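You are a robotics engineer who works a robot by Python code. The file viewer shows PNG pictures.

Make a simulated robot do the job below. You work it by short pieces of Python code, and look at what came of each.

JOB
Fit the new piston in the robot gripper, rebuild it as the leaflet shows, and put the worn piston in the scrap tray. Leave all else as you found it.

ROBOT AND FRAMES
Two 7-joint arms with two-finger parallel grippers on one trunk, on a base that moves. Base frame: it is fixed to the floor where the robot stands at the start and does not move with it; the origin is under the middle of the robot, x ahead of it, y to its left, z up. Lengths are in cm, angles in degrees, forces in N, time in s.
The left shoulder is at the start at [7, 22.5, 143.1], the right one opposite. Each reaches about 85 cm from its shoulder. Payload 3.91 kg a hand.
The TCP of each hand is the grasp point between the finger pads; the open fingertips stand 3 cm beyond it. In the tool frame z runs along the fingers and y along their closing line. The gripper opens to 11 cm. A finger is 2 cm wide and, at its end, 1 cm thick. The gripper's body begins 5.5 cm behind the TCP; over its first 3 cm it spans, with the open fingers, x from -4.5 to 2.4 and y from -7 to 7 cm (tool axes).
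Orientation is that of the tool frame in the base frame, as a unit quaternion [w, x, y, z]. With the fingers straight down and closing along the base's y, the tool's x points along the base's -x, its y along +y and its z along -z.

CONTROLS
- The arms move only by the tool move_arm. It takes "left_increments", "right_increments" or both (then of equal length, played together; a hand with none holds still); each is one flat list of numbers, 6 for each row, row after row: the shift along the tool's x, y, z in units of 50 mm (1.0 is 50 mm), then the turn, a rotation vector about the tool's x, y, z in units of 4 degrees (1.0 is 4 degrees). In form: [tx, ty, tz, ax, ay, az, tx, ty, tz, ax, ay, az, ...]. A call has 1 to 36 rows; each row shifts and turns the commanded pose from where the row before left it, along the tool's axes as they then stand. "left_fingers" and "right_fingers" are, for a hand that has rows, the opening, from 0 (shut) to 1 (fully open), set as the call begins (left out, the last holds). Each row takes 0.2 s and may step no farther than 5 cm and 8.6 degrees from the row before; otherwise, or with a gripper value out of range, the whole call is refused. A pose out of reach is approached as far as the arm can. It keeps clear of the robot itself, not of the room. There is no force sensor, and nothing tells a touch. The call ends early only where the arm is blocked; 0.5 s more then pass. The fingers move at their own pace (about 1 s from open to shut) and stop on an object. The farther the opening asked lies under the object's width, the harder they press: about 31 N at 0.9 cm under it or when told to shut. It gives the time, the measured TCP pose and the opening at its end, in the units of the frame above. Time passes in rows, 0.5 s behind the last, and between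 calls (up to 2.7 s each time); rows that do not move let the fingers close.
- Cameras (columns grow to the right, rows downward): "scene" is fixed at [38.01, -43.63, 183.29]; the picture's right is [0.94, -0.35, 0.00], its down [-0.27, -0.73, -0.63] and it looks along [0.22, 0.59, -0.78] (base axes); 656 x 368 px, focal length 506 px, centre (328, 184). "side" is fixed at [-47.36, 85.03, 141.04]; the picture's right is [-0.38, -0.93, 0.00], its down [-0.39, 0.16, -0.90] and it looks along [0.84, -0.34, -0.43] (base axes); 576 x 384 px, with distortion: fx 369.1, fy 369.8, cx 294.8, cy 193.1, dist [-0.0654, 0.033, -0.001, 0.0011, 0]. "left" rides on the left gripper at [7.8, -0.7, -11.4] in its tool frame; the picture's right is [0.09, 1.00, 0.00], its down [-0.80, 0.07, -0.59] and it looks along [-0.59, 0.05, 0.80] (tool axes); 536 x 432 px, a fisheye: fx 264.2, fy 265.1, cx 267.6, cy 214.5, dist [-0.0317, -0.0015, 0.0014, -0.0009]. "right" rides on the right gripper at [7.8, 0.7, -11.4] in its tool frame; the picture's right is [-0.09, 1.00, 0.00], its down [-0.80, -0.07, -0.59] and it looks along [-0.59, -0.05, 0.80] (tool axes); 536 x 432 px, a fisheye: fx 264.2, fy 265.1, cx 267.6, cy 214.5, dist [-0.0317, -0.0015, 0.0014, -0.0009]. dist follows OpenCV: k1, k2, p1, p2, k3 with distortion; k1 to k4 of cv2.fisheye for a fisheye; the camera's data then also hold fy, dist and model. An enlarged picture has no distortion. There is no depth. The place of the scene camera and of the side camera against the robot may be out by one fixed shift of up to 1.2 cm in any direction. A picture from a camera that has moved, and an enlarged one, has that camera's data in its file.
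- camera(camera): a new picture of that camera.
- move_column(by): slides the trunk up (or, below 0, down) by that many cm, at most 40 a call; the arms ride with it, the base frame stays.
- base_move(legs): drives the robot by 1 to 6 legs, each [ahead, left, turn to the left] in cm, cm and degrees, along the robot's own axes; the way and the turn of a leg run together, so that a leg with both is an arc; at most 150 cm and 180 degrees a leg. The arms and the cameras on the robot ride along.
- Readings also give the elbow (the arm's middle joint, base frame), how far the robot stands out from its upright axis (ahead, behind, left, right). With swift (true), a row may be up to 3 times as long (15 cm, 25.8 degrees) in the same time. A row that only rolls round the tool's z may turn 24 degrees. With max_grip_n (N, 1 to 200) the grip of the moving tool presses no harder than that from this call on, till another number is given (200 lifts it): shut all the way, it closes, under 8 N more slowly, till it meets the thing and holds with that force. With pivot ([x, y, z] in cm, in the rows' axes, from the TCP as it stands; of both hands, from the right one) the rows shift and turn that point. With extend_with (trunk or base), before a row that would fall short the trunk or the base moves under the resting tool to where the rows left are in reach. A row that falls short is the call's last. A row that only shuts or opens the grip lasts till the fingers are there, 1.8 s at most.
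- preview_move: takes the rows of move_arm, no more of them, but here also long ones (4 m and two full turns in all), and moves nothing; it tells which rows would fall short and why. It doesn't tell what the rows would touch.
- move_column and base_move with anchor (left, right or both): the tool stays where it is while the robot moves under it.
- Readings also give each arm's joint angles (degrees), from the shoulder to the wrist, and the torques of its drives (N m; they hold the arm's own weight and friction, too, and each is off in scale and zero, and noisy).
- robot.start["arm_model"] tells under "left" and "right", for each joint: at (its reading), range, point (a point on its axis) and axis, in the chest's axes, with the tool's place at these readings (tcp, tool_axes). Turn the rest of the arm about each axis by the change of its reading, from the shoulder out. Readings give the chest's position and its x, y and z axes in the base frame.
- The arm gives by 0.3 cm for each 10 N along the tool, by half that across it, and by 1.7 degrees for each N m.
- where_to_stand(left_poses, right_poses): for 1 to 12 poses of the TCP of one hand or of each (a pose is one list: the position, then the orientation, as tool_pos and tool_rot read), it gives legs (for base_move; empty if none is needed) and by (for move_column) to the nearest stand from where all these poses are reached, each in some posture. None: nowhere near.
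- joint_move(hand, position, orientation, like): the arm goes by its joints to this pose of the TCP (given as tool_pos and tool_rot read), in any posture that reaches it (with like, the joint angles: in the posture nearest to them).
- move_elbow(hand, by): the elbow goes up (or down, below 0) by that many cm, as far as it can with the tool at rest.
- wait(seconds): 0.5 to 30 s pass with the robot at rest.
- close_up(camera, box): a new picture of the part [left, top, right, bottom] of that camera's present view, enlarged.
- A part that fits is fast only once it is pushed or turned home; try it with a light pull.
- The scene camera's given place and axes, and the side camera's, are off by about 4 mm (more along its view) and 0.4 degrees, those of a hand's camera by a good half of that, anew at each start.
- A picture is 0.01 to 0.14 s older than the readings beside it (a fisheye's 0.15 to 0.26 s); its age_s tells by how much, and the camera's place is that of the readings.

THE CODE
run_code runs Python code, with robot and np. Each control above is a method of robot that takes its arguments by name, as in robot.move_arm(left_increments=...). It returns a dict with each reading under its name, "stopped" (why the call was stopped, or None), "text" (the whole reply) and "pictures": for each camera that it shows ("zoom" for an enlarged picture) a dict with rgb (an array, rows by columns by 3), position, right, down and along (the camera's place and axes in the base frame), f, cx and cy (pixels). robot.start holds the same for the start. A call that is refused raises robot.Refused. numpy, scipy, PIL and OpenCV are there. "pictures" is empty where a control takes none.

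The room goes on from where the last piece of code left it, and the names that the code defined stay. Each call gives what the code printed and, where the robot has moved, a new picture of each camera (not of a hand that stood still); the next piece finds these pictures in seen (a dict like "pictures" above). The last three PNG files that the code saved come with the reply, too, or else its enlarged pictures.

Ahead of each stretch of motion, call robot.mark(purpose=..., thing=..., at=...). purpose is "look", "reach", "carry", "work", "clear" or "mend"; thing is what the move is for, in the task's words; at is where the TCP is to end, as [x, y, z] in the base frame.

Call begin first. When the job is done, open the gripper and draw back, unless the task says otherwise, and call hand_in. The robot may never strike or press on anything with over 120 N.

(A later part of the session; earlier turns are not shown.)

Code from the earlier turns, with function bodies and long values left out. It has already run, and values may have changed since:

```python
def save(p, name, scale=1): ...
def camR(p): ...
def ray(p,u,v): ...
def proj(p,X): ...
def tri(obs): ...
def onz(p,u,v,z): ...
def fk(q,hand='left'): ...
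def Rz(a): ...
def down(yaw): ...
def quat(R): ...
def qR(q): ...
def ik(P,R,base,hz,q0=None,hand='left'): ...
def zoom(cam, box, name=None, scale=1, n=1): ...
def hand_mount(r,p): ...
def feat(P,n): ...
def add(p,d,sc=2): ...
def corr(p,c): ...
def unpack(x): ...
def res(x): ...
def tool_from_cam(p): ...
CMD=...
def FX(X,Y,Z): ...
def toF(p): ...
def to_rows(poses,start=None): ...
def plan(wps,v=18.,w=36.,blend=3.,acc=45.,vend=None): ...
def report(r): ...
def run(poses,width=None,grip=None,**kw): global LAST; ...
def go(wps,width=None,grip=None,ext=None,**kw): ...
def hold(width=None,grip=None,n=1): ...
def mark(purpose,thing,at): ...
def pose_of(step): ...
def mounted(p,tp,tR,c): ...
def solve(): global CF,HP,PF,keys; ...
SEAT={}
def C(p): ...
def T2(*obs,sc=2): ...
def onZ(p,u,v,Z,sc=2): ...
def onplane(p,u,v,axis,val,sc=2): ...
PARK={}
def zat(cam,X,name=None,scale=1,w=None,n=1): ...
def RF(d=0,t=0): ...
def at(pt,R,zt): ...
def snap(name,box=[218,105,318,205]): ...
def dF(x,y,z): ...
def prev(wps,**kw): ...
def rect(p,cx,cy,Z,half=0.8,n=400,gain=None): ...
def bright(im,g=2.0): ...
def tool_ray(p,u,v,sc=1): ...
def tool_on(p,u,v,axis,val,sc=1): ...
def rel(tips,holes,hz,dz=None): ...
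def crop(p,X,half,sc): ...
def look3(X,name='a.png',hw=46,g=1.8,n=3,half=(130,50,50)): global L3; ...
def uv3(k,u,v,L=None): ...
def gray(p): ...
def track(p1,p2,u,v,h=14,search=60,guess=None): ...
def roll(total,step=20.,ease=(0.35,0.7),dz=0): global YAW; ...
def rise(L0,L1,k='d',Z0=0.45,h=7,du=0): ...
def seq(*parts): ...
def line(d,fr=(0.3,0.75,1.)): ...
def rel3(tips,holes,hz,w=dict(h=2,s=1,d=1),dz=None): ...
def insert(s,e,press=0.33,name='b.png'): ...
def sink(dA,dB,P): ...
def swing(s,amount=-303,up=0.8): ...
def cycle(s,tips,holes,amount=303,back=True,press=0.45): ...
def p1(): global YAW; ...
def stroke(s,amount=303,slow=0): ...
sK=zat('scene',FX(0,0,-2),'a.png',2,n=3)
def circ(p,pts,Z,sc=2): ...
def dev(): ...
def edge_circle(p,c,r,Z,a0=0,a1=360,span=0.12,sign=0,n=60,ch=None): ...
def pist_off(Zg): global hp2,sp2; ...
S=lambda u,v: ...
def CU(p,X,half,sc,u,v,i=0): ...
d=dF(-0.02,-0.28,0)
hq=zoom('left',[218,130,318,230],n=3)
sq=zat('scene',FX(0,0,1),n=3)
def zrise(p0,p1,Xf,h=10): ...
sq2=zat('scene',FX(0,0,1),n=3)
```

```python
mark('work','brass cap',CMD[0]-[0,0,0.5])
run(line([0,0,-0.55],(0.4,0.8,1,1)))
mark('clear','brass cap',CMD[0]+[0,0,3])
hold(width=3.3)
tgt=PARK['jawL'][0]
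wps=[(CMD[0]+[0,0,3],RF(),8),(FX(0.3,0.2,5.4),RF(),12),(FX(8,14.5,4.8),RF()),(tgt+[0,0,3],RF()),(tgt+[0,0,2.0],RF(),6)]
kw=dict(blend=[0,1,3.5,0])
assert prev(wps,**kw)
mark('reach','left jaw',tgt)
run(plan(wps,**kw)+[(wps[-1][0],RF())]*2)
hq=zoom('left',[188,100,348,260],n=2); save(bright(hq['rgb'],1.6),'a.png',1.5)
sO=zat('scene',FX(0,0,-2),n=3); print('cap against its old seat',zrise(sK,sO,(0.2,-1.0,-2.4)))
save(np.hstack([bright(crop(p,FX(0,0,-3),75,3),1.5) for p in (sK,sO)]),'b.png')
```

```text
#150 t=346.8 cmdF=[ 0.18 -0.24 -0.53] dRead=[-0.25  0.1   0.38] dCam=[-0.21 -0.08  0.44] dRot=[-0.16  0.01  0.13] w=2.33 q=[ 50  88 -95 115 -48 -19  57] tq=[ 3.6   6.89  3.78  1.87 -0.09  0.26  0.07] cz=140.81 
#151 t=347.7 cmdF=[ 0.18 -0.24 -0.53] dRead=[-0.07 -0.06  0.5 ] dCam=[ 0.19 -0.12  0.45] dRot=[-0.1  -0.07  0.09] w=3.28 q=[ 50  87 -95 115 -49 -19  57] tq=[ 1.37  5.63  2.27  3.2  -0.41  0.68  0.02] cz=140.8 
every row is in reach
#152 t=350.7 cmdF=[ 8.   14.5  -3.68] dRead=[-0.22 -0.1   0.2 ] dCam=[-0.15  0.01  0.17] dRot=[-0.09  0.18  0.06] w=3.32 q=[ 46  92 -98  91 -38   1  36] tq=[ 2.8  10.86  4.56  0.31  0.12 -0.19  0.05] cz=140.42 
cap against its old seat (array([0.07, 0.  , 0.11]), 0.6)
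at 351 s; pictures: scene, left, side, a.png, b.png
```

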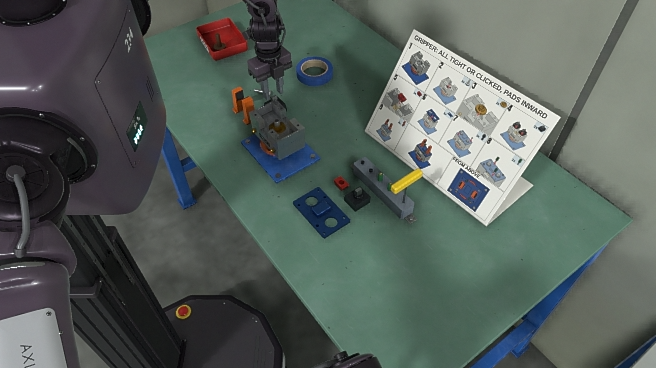

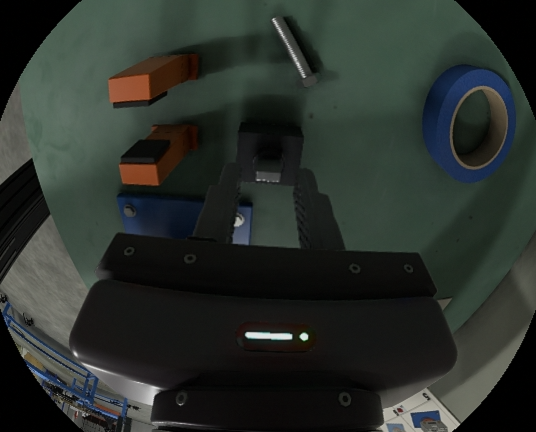

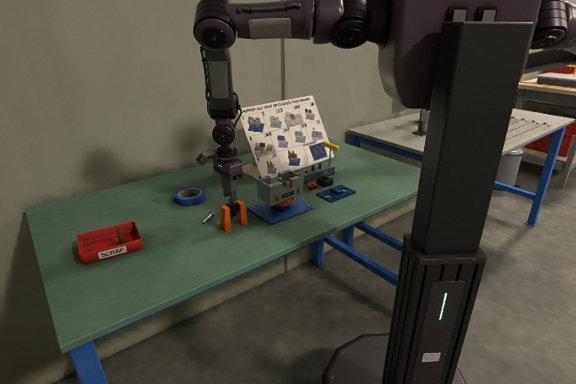

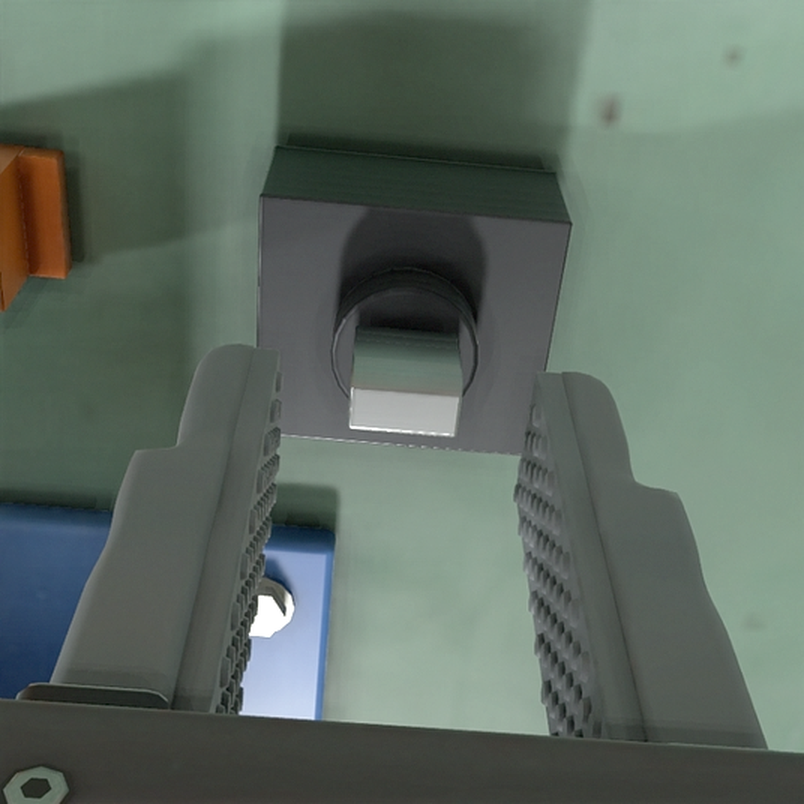

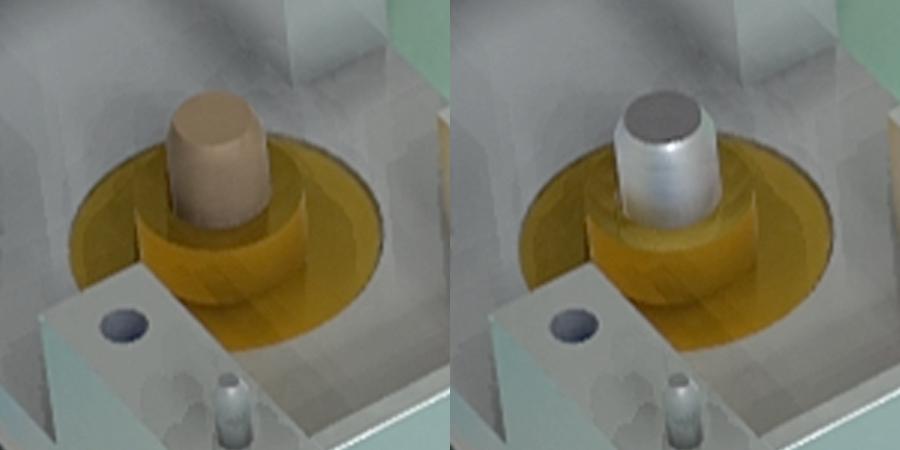

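```python
import inspect
print(PARK.keys(),SEAT.keys())
for k in SEAT: print(k, type(SEAT[k]), list(SEAT[k].keys()) if isinstance(SEAT[k],dict) else '')
print(toF(CMD[0]))
```

```text
dict_keys(['fingerL', 'fingerR', 'sensorD', 'sensorC', 'key', 'key_h', 'key2', 'screwB', 'screwA', 'cover', 'wedge', 'jawR', 'jawL', 'cap']) dict_keys(['fingerL', 'fingerR', 'sensorD', 'sensorC', 'B0', 'A0', 'screwB', 'screwA', 'cover', 'wedge', 'jawR', 'jawL', 'cap', 'piston'])
fingerL <class 'dict'> ['cmd', 'h', 's', 'd']
fingerR <class 'dict'> ['cmd', 'h', 'h2', 's', 'd']
sensorD <class 'dict'> ['cmd', 'h', 'h2', 's', 'd']
sensorC <class 'dict'> ['cmd', 'h', 'h2', 's', 'd']
B0 <class 'dict'> ['h', 's', 'd', 'X', 'half']
A0 <class 'dict'> ['h', 's', 'd', 'X', 'half']
screwB <class 'dict'> ['cmd', 'h', 'h2', 's', 'd']
screwA <class 'dict'> ['cmd', 'h', 'h2', 's', 'd']
cover <class 'dict'> ['cmd', 'h', 'h2', 's', 'd']
wedge <class 'dict'> ['cmd', 'h', 'h2', 's', 'd']
jawR <class 'dict'> ['cmd', 'h', 'h2', 's', 'd']
jawL <class 'dict'> ['cmd', 'h', 'h2', 's', 'd']
cap <class 'dict'> ['cmd', 'h', 'h2', 's', 'd']
piston <class 'dict'> ['cmd', 'h', 'h2', 's', 'd']
[ 8.   14.5  -3.68]
at 351 s; pictures: none, as the robot has not moved
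```

```python
h=zoom('left',[188,100,348,260],n=2)
print(h['rgb'].shape, SEAT['jawL']['h'].get('rgb').shape)
save(np.hstack([bright(h['rgb'],1.5),bright(SEAT['jawL']['h2']['rgb'],1.5),bright(SEAT['jawL']['h']['rgb'],1.5)]),'a.png')
sc_=zat('scene',FX(0,0,0),n=2); sd_=zat('side',FX(0,0,0),n=2)
save(np.vstack([bright(sc_['rgb'],1.5),bright(SEAT['jawL']['s']['rgb'],1.5)]),'b.png')
```

```text
(536, 536, 3) (536, 536, 3)
at 351 s; pictures: a.png, b.png
```

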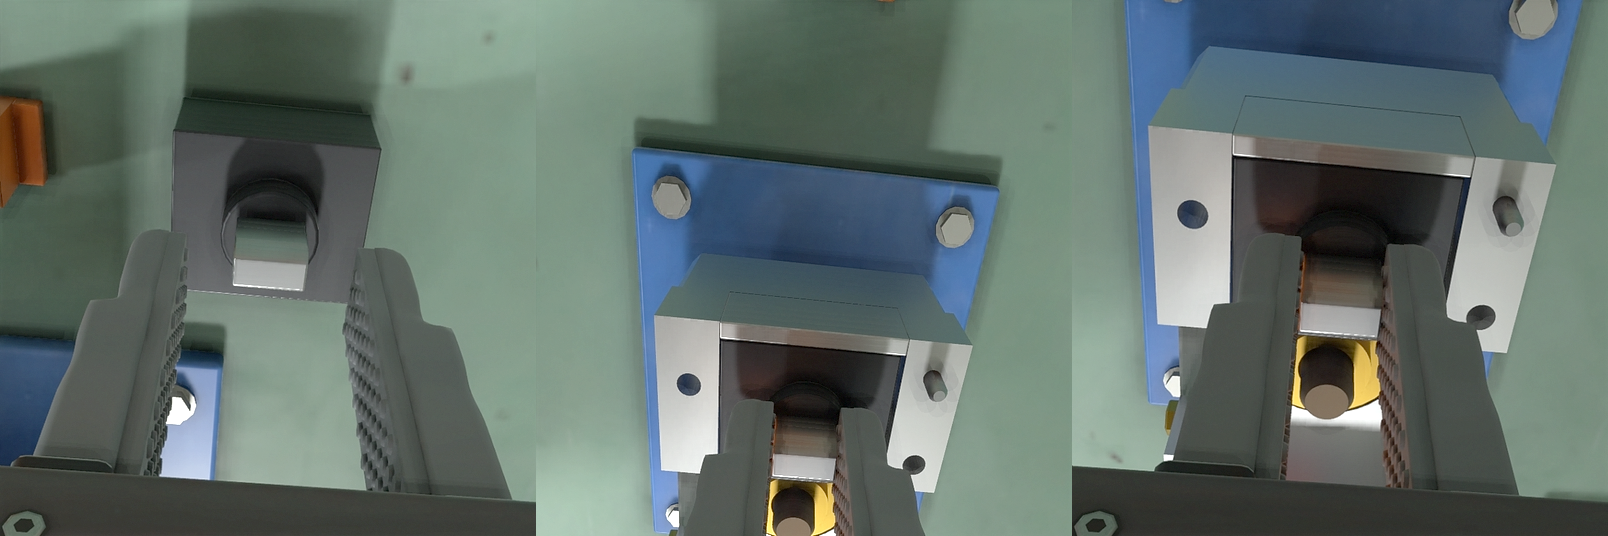

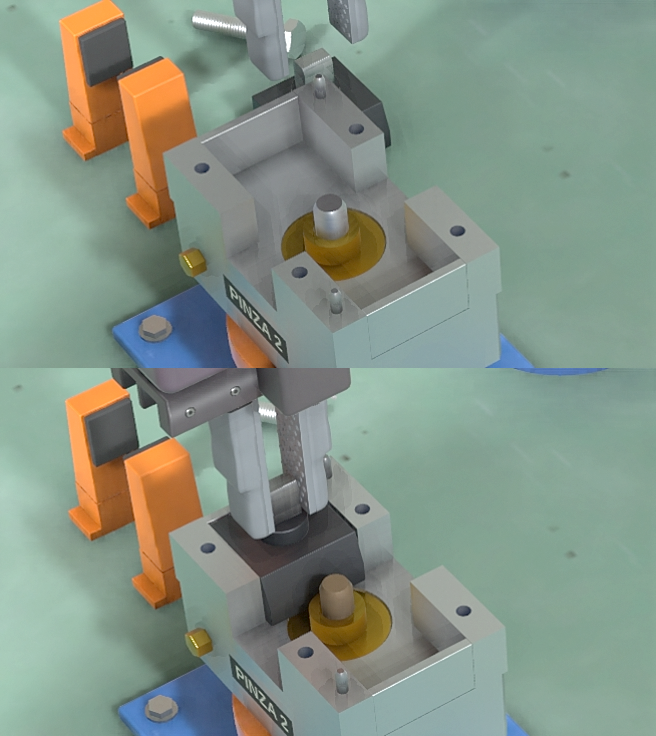

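```python
YAW=0
p,R=PARK['jawL']; print(toF(p))
mark('reach','left black jaw',p)
go([(p,R)],v=8)
hold(0,grip=200,n=3)
h=zoom('left',[218,105,318,205],n=2)
save(np.hstack([bright(h['rgb'],1.8),bright(SEAT['jawL']['h']['rgb'],1.8)]),'a.png',1.5)
hJL=h
```

```text
[ 8.   14.5  -5.68]
#153 t=351.8 cmdF=[ 8.   14.5  -5.68] dRead=[-0.19  0.02  0.22] dCam=[-0.17 -0.03  0.24] dRot=[-0.15  0.06  0.07] w=3.32 q=[ 44  89 -99  88 -35   1  36] tq=[ 2.99 11.22  3.99 -0.54  0.05  0.01 -0.05] cz=140.42 
#154 t=352.9 cmdF=[ 8.   14.5  -5.68] dRead=[-0.19 -0.03  0.24] dCam=[-0.18 -0.07  0.26] dRot=[-0.16  0.15  0.07] w=1.57 q=[ 44  89 -99  88 -35   1  36] tq=[ 3.45 11.82  3.38  0.03 -0.04 -0.08  0.  ] cz=140.42
at 353 s; pictures: scene, left, side, a.png
```

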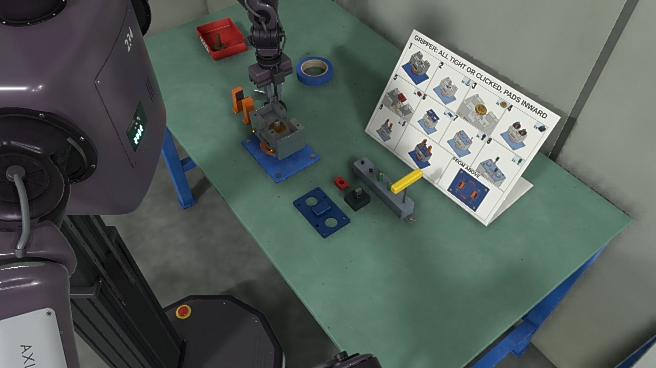

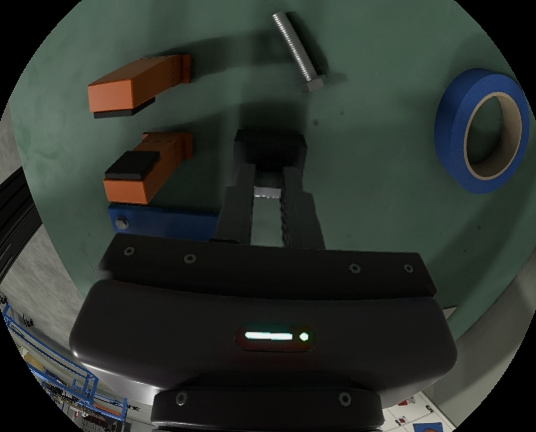

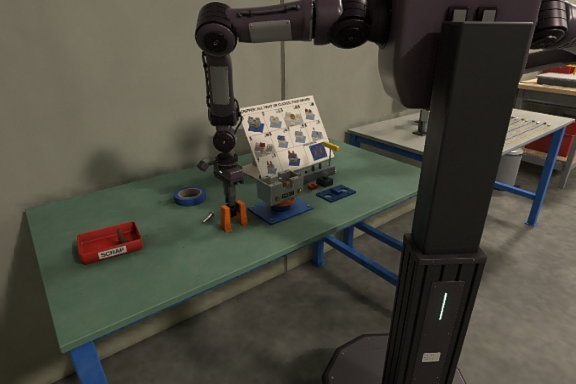

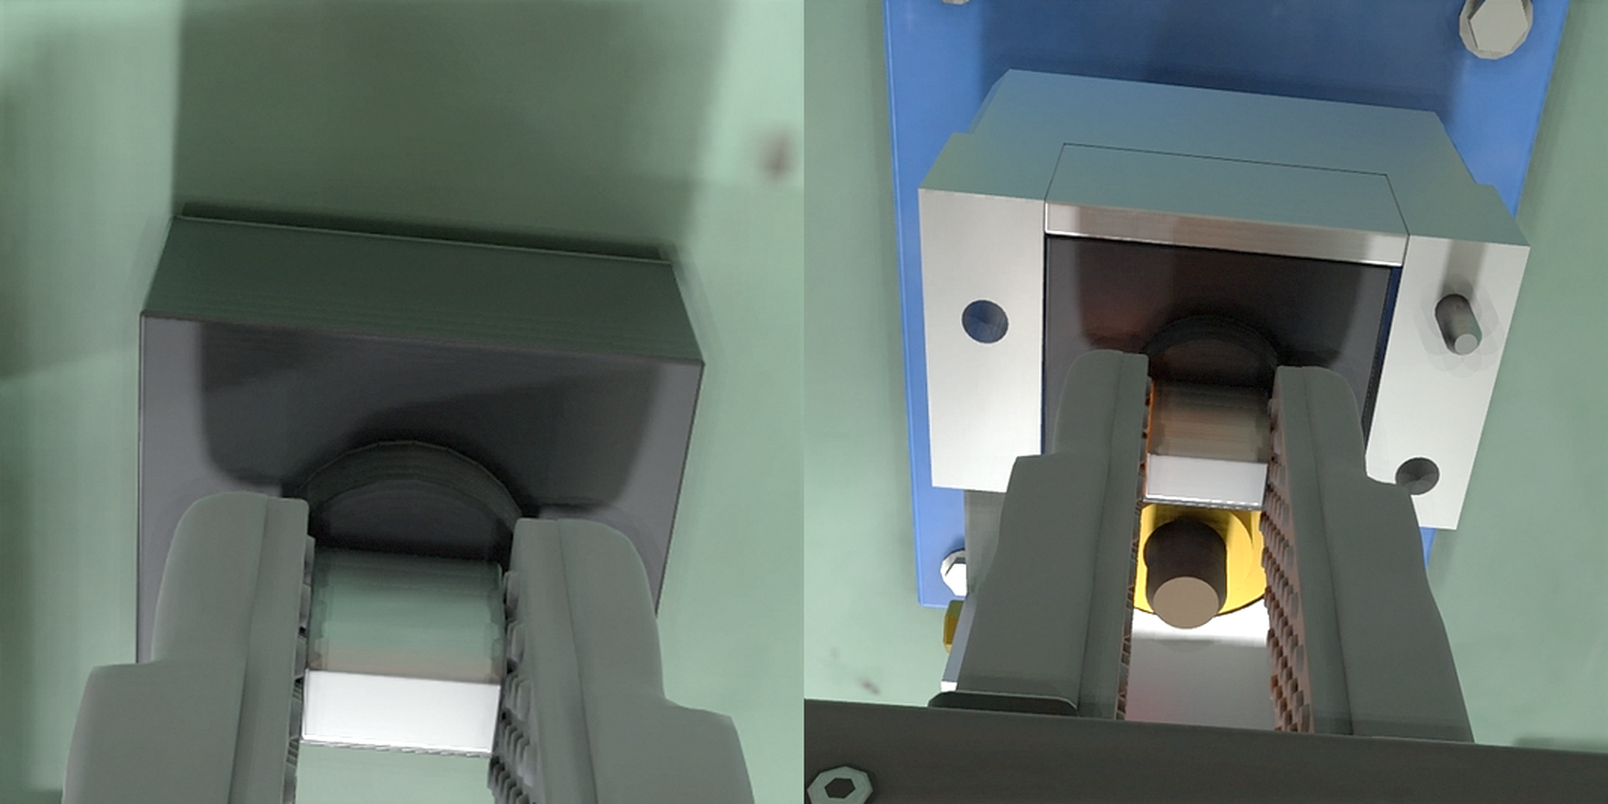

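```python
ps,Rs=SEAT['jawL']['cmd']; print(toF(ps))
mark('carry','left black jaw',ps)
poses=plan([(FX(8,14.3,8.8),RF()),(ps+[0,0,5.2],RF()),(ps+[0,0,3.05],RF(),8)],blend=[5,1.5])
print(np.round([toF(a[0]) for a in poses],1))
run(poses+[poses[-1]]*2)
h=zoom('left',[188,100,348,260],n=3); s=zat('scene',FX(0,0,1),n=3); d=zat('side',FX(0,0,0),n=3)
save(np.hstack([bright(h['rgb'],1.8),bright(SEAT['jawL']['h']['rgb'],1.8)]),'a.png',1.5)
save(bright(s['rgb'],1.8),'b.png',2); save(bright(d['rgb'],1.8),'c.png',2)
```

```text
[0.12 4.1  3.3 ]
[[ 8.  14.5 -4.9]
 [ 8.  14.5 -2.5]
 [ 8.  14.4  0.8]
 [ 8.  14.4  4.2]
 [ 7.6 13.8  6.8]
 [ 6.5 12.3  8.3]
 [ 4.7 10.   8.7]
 [ 2.6  7.4  8.6]
 [ 1.   5.2  8.5]
 [ 0.2  4.2  8. ]
 [ 0.1  4.1  6.8]
 [ 0.1  4.1  6.3]]
#155 t=355.8 cmdF=[0.12 4.1  6.35] dRead=[-0.3  -0.04  0.2 ] dCam=[-0.29 -0.1   0.  ] dRot=[-0.12  0.18  0.17] w=1.57 q=[ 53 103 -90 124 -55 -12  54] tq=[ 3.64  8.41  5.96  2.48 -0.06 -0.09  0.  ] cz=140.3
at 356 s; pictures: scene, left, side, a.png, b.png, c.png
```

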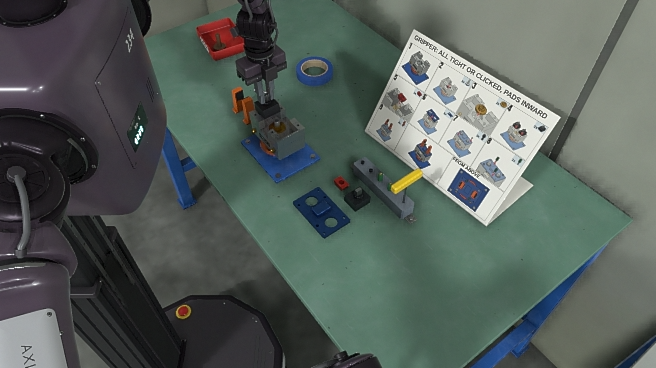

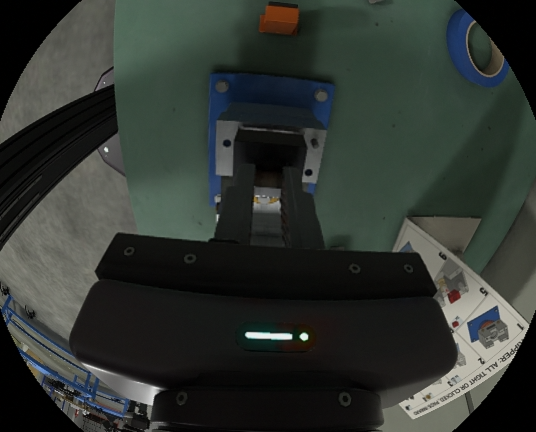

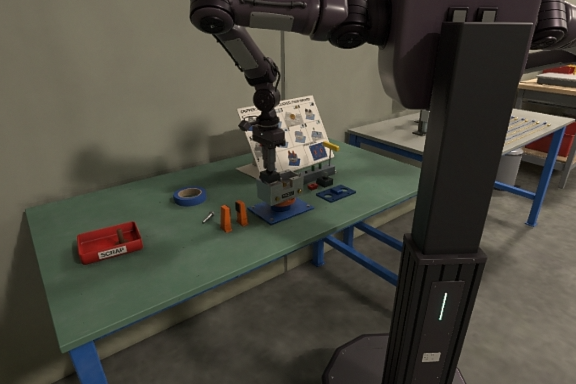

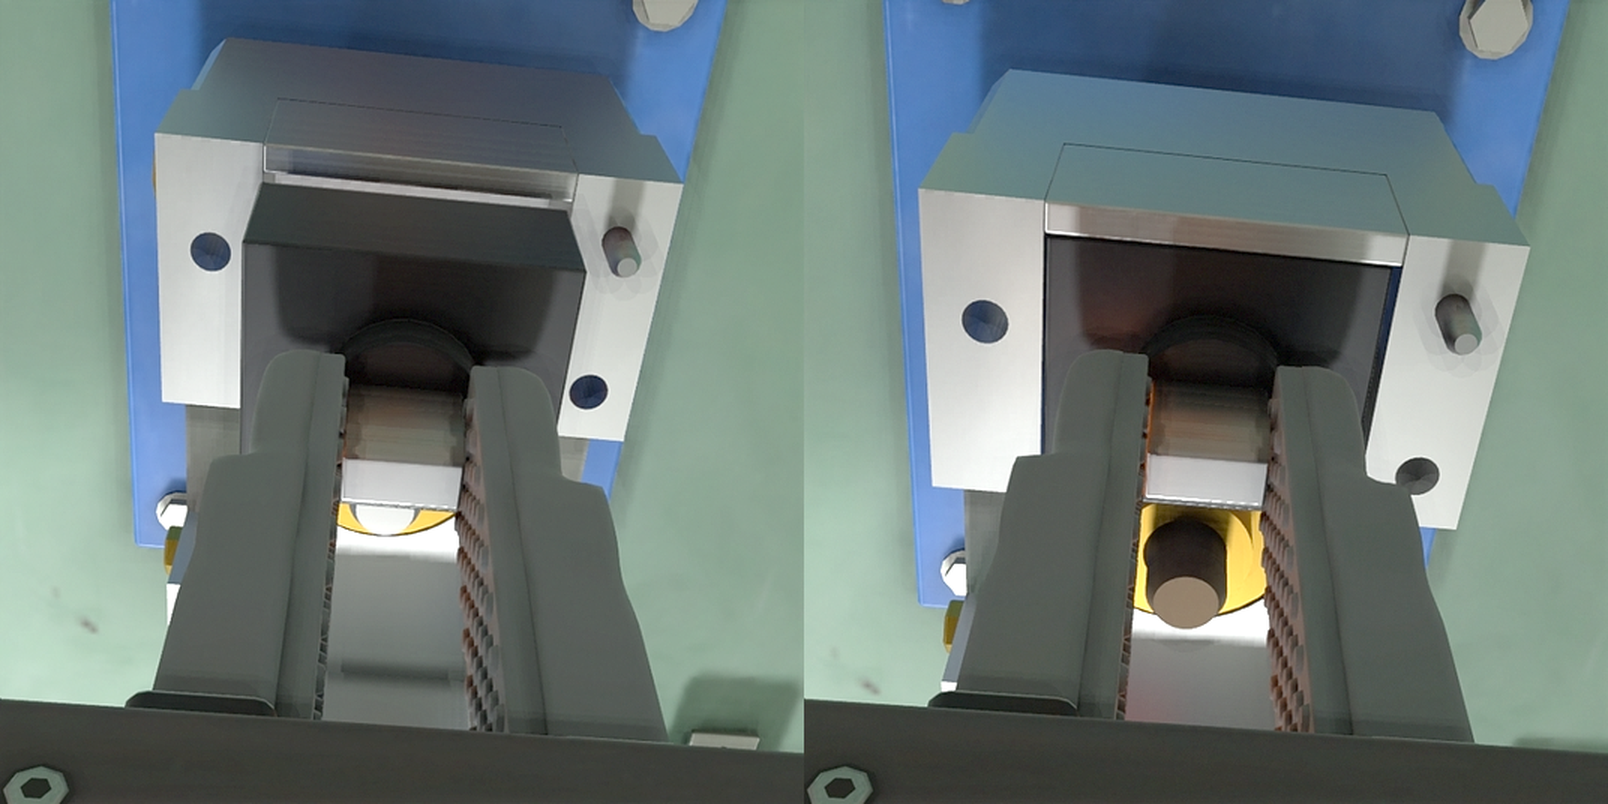

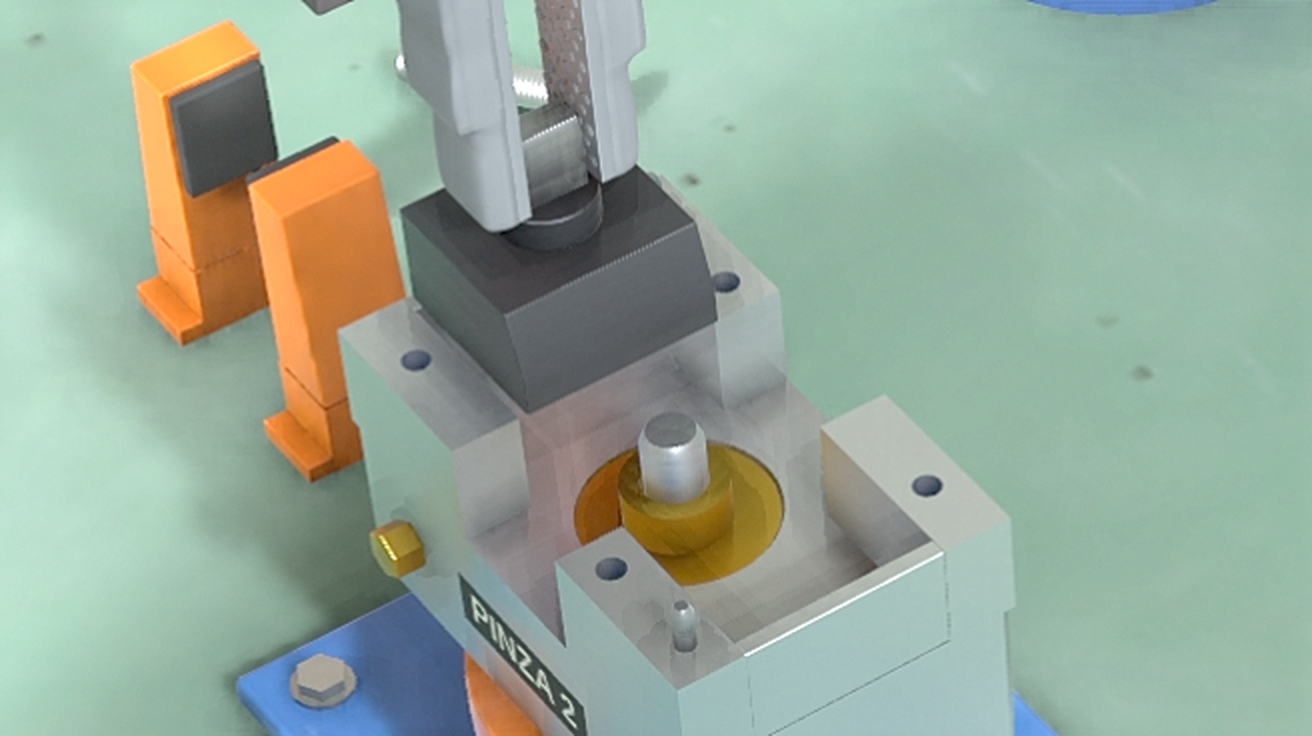

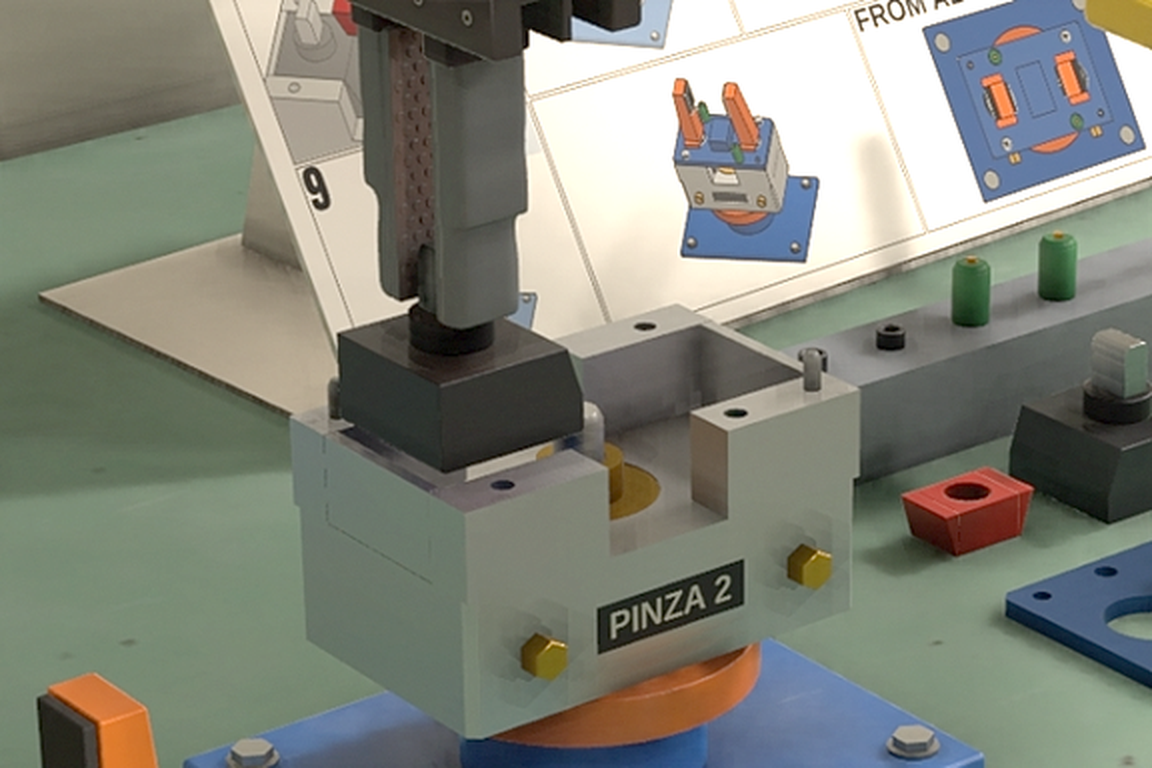

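```python
hz=zoom('left',[230,120,320,165],n=3); save(bright(hz['rgb'],2.2),'a.png',3); print(hz['rgb'].shape)
print('pocket',onZ(h,264,171,-0.65,1.5),onZ(h,576,201,-0.65,1.5), 'outer',onZ(h,264,142,-0.65,1.5),onZ(h,578,174,-0.65,1.5))
for Z in (-0.3,-0.15): print('jaw bottom',onZ(h,262,182,Z,1.5),onZ(h,568,211,Z,1.5),'top',onZ(h,244,241,Z+2.6,1.5),onZ(h,586,270,Z+2.6,1.5))
print('tri top near-left',T2((h,244*2/1.5,241*2/1.5),(s,402,210),(d,441,381)))
print('tri bottom near-left',T2((h,262*2/1.5,182*2/1.5),(d,446,471)))
print('tri front',T2((s,527,409),(d,584,428)),T2((s,510,314),(d,567,346)))
r0=SEAT['jawL']['h']; print('ref', onZ(r0,1045-804,233,-0.65,1.5),onZ(r0,1401-804,266,-0.65,1.5))
```

```text
(536, 536, 3)
pocket [-2.23  6.12 -0.65] [ 2.69  6.1  -0.65] outer [-2.24  6.56 -0.65] [ 2.65  6.52 -0.65]
jaw bottom [-2.23  6.06 -0.3 ] [ 2.53  6.05 -0.3 ] top [-2.22  6.1   2.3 ] [2.48 6.12 2.3 ]
jaw bottom [-2.21  6.11 -0.15] [ 2.51  6.09 -0.15] top [-2.2   6.15  2.45] [2.45 6.17 2.45]
tri top near-left (array([-2.33,  6.05,  2.25]), [0.11, 0.11, 0.06])
tri bottom near-left (array([-2.26,  5.99, -0.31]), [0.07, 0.07])
tri front (array([-2.46,  1.61, -0.14]), [0.04, 0.04]) (array([-2.34,  1.99,  2.24]), [0.0, 0.0])
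ref [-2.25  6.24 -0.65] [ 2.6   6.23 -0.65]
at 356 s; pictures: a.png
```

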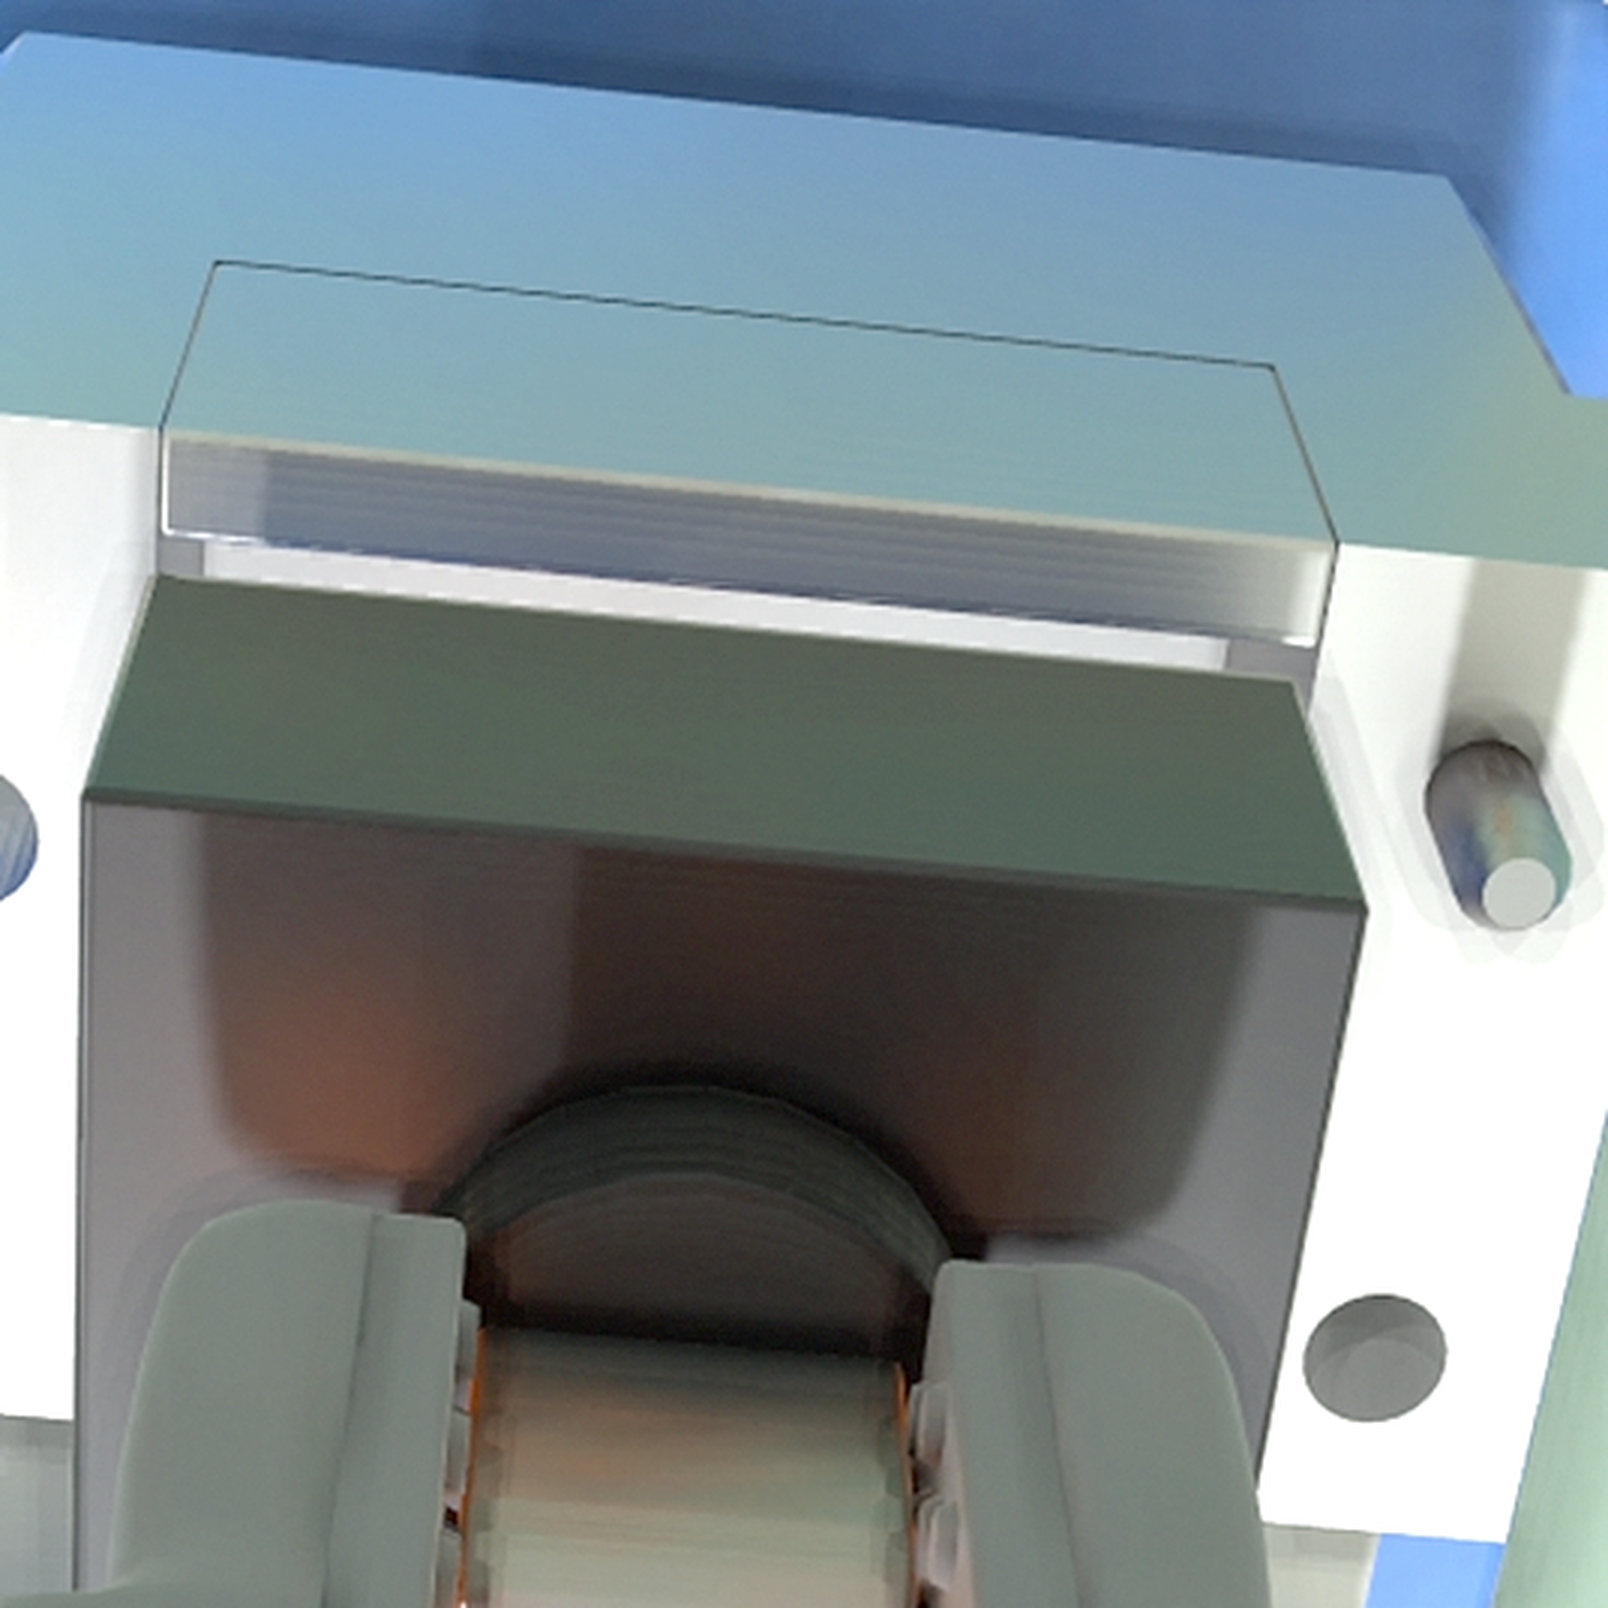

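```python
print(toF(CMD[0]))
mark('carry','left black jaw',FX(0.2,4.1,3.3))
poses=[(FX(0.21,3.97,6.25),RF()),(FX(0.21,3.95,5.95),RF()),(FX(0.21,3.95,5.6),RF()),(FX(0.21,3.95,5.3),RF())]
run(poses+[poses[-1]])
h=zoom('left',[188,100,348,260],n=3); s=zat('scene',FX(0,0,1),n=3); d=zat('side',FX(0,0,0),n=3)
save(np.hstack([bright(h['rgb'],1.8),bright(SEAT['jawL']['h']['rgb'],1.8)]),'a.png',1.5)
save(bright(s['rgb'],1.8),'b.png',2); save(bright(d['rgb'],1.8),'c.png',2)
```

```text
[0.12 4.1  6.35]
#156 t=357.2 cmdF=[0.21 3.95 5.3 ] dRead=[-0.21 -0.11  0.21] dCam=[-0.17 -0.07  0.11] dRot=[0.   0.22 0.01] w=1.57 q=[ 52 102 -90 123 -54 -13  54] tq=[ 3.51  8.73  5.96  2.61  0.03 -0.04 -0.09] cz=140.3
at 357 s; pictures: scene, left, side, a.png, b.png, c.png
```

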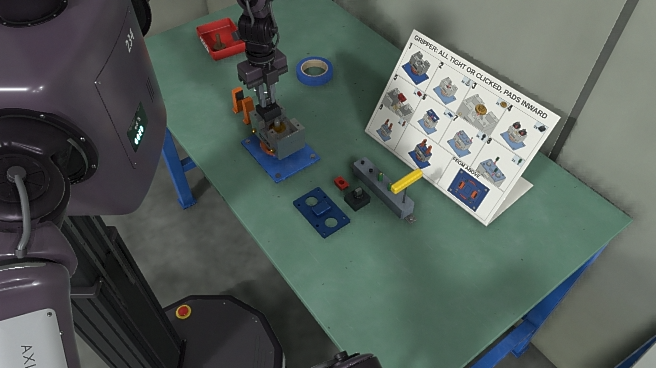

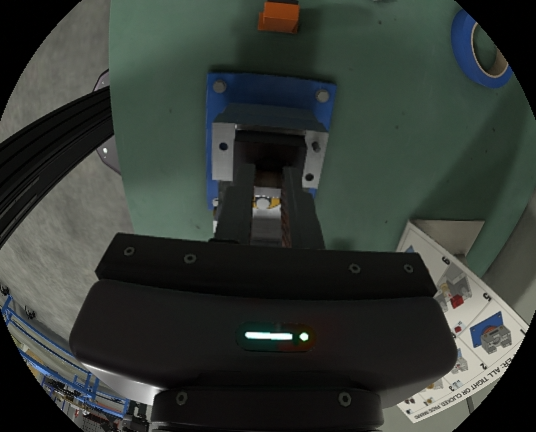

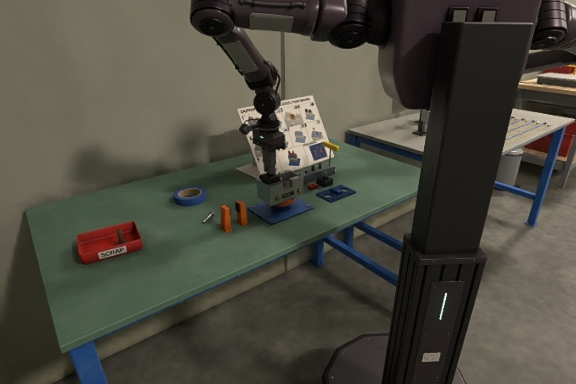

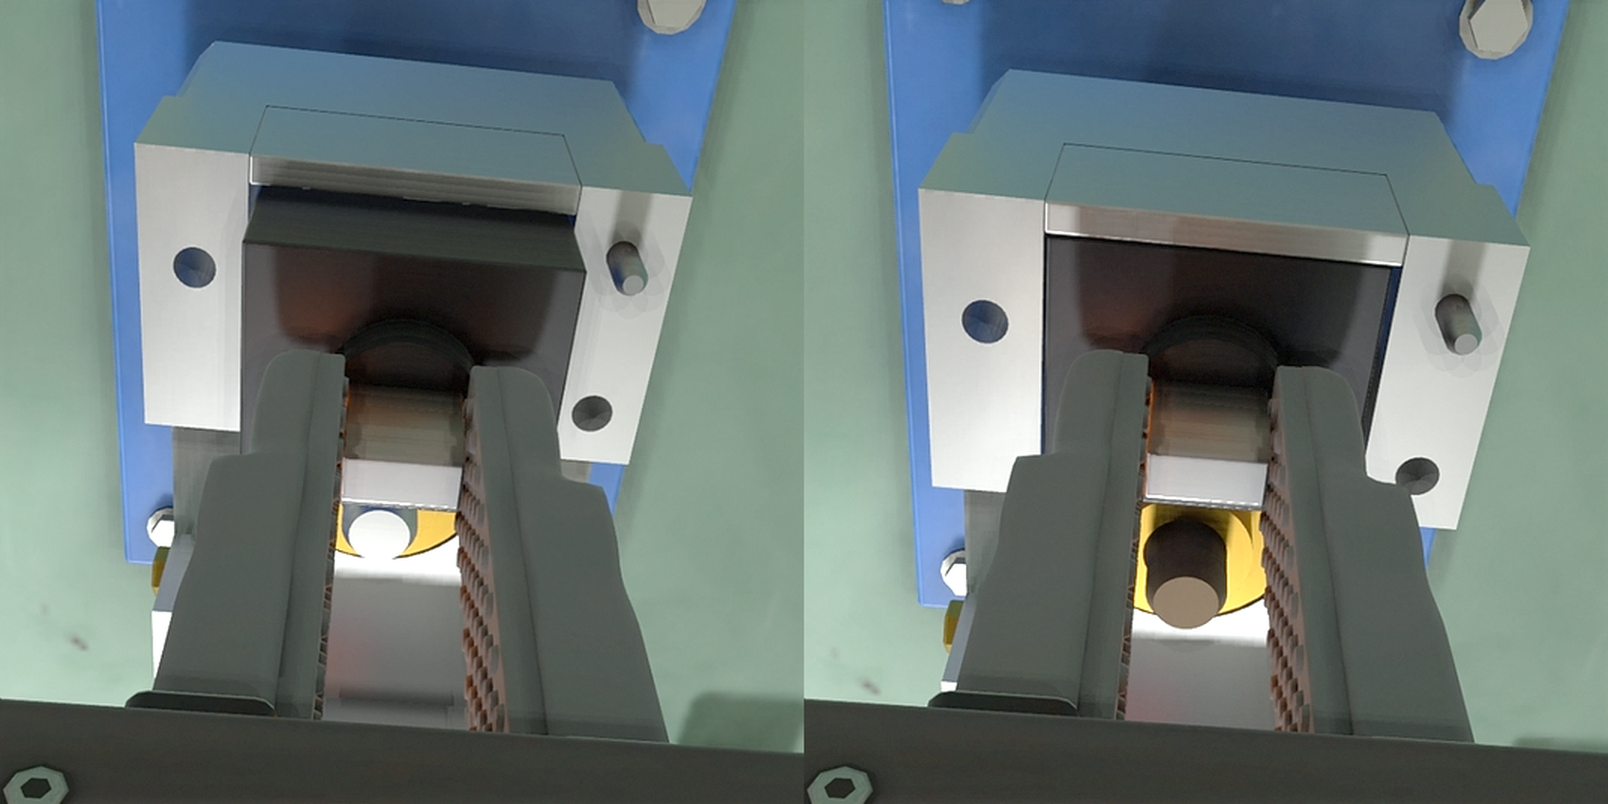

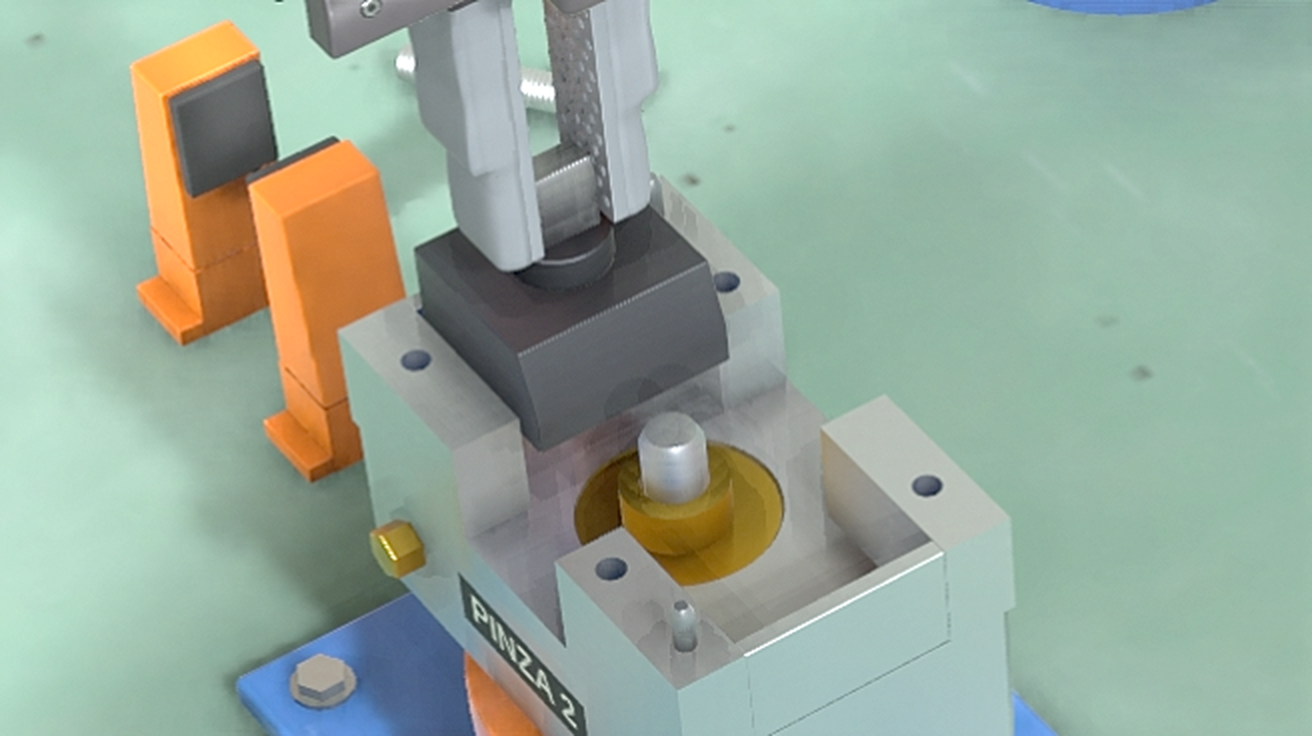

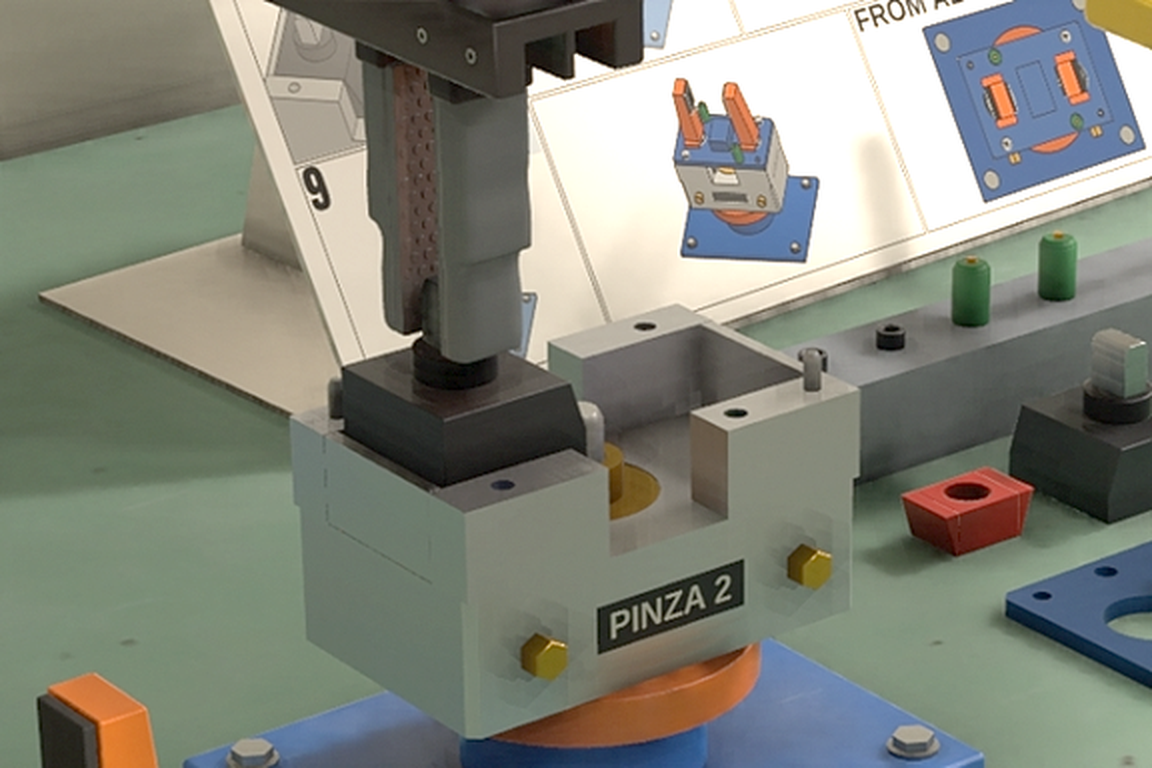

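```python
mark('carry','left black jaw',FX(0.19,4.17,3.15))
poses=plan([(FX(0.19,4.0,3.5),RF(),6),(FX(0.19,4.17,3.15),RF(),2)],blend=0.2)
run(poses+[poses[-1]])
h=zoom('left',[188,100,348,260],n=3); s=zat('scene',FX(0,0,1),n=3); d=zat('side',FX(0,0,0),n=3)
save(np.hstack([bright(h['rgb'],1.8),bright(SEAT['jawL']['h']['rgb'],1.8)]),'a.png',1.5)
save(np.vstack([bright(s['rgb'],1.8),bright(SEAT['jawL']['s']['rgb'],1.8)]),'b.png',1.5)
```

```text
#157 t=358.3 cmdF=[0.19 4.17 3.15] dRead=[-0.25 -0.08  0.42] dCam=[-0.24 -0.13  0.26] dRot=[-0.    0.17  0.14] w=1.57 q=[ 50  99 -92 120 -50 -14  53] tq=[ 1.97  9.09  4.03  2.35 -0.46  0.04 -0.11] cz=140.29
at 358 s; pictures: scene, left, side, a.png, b.png
```

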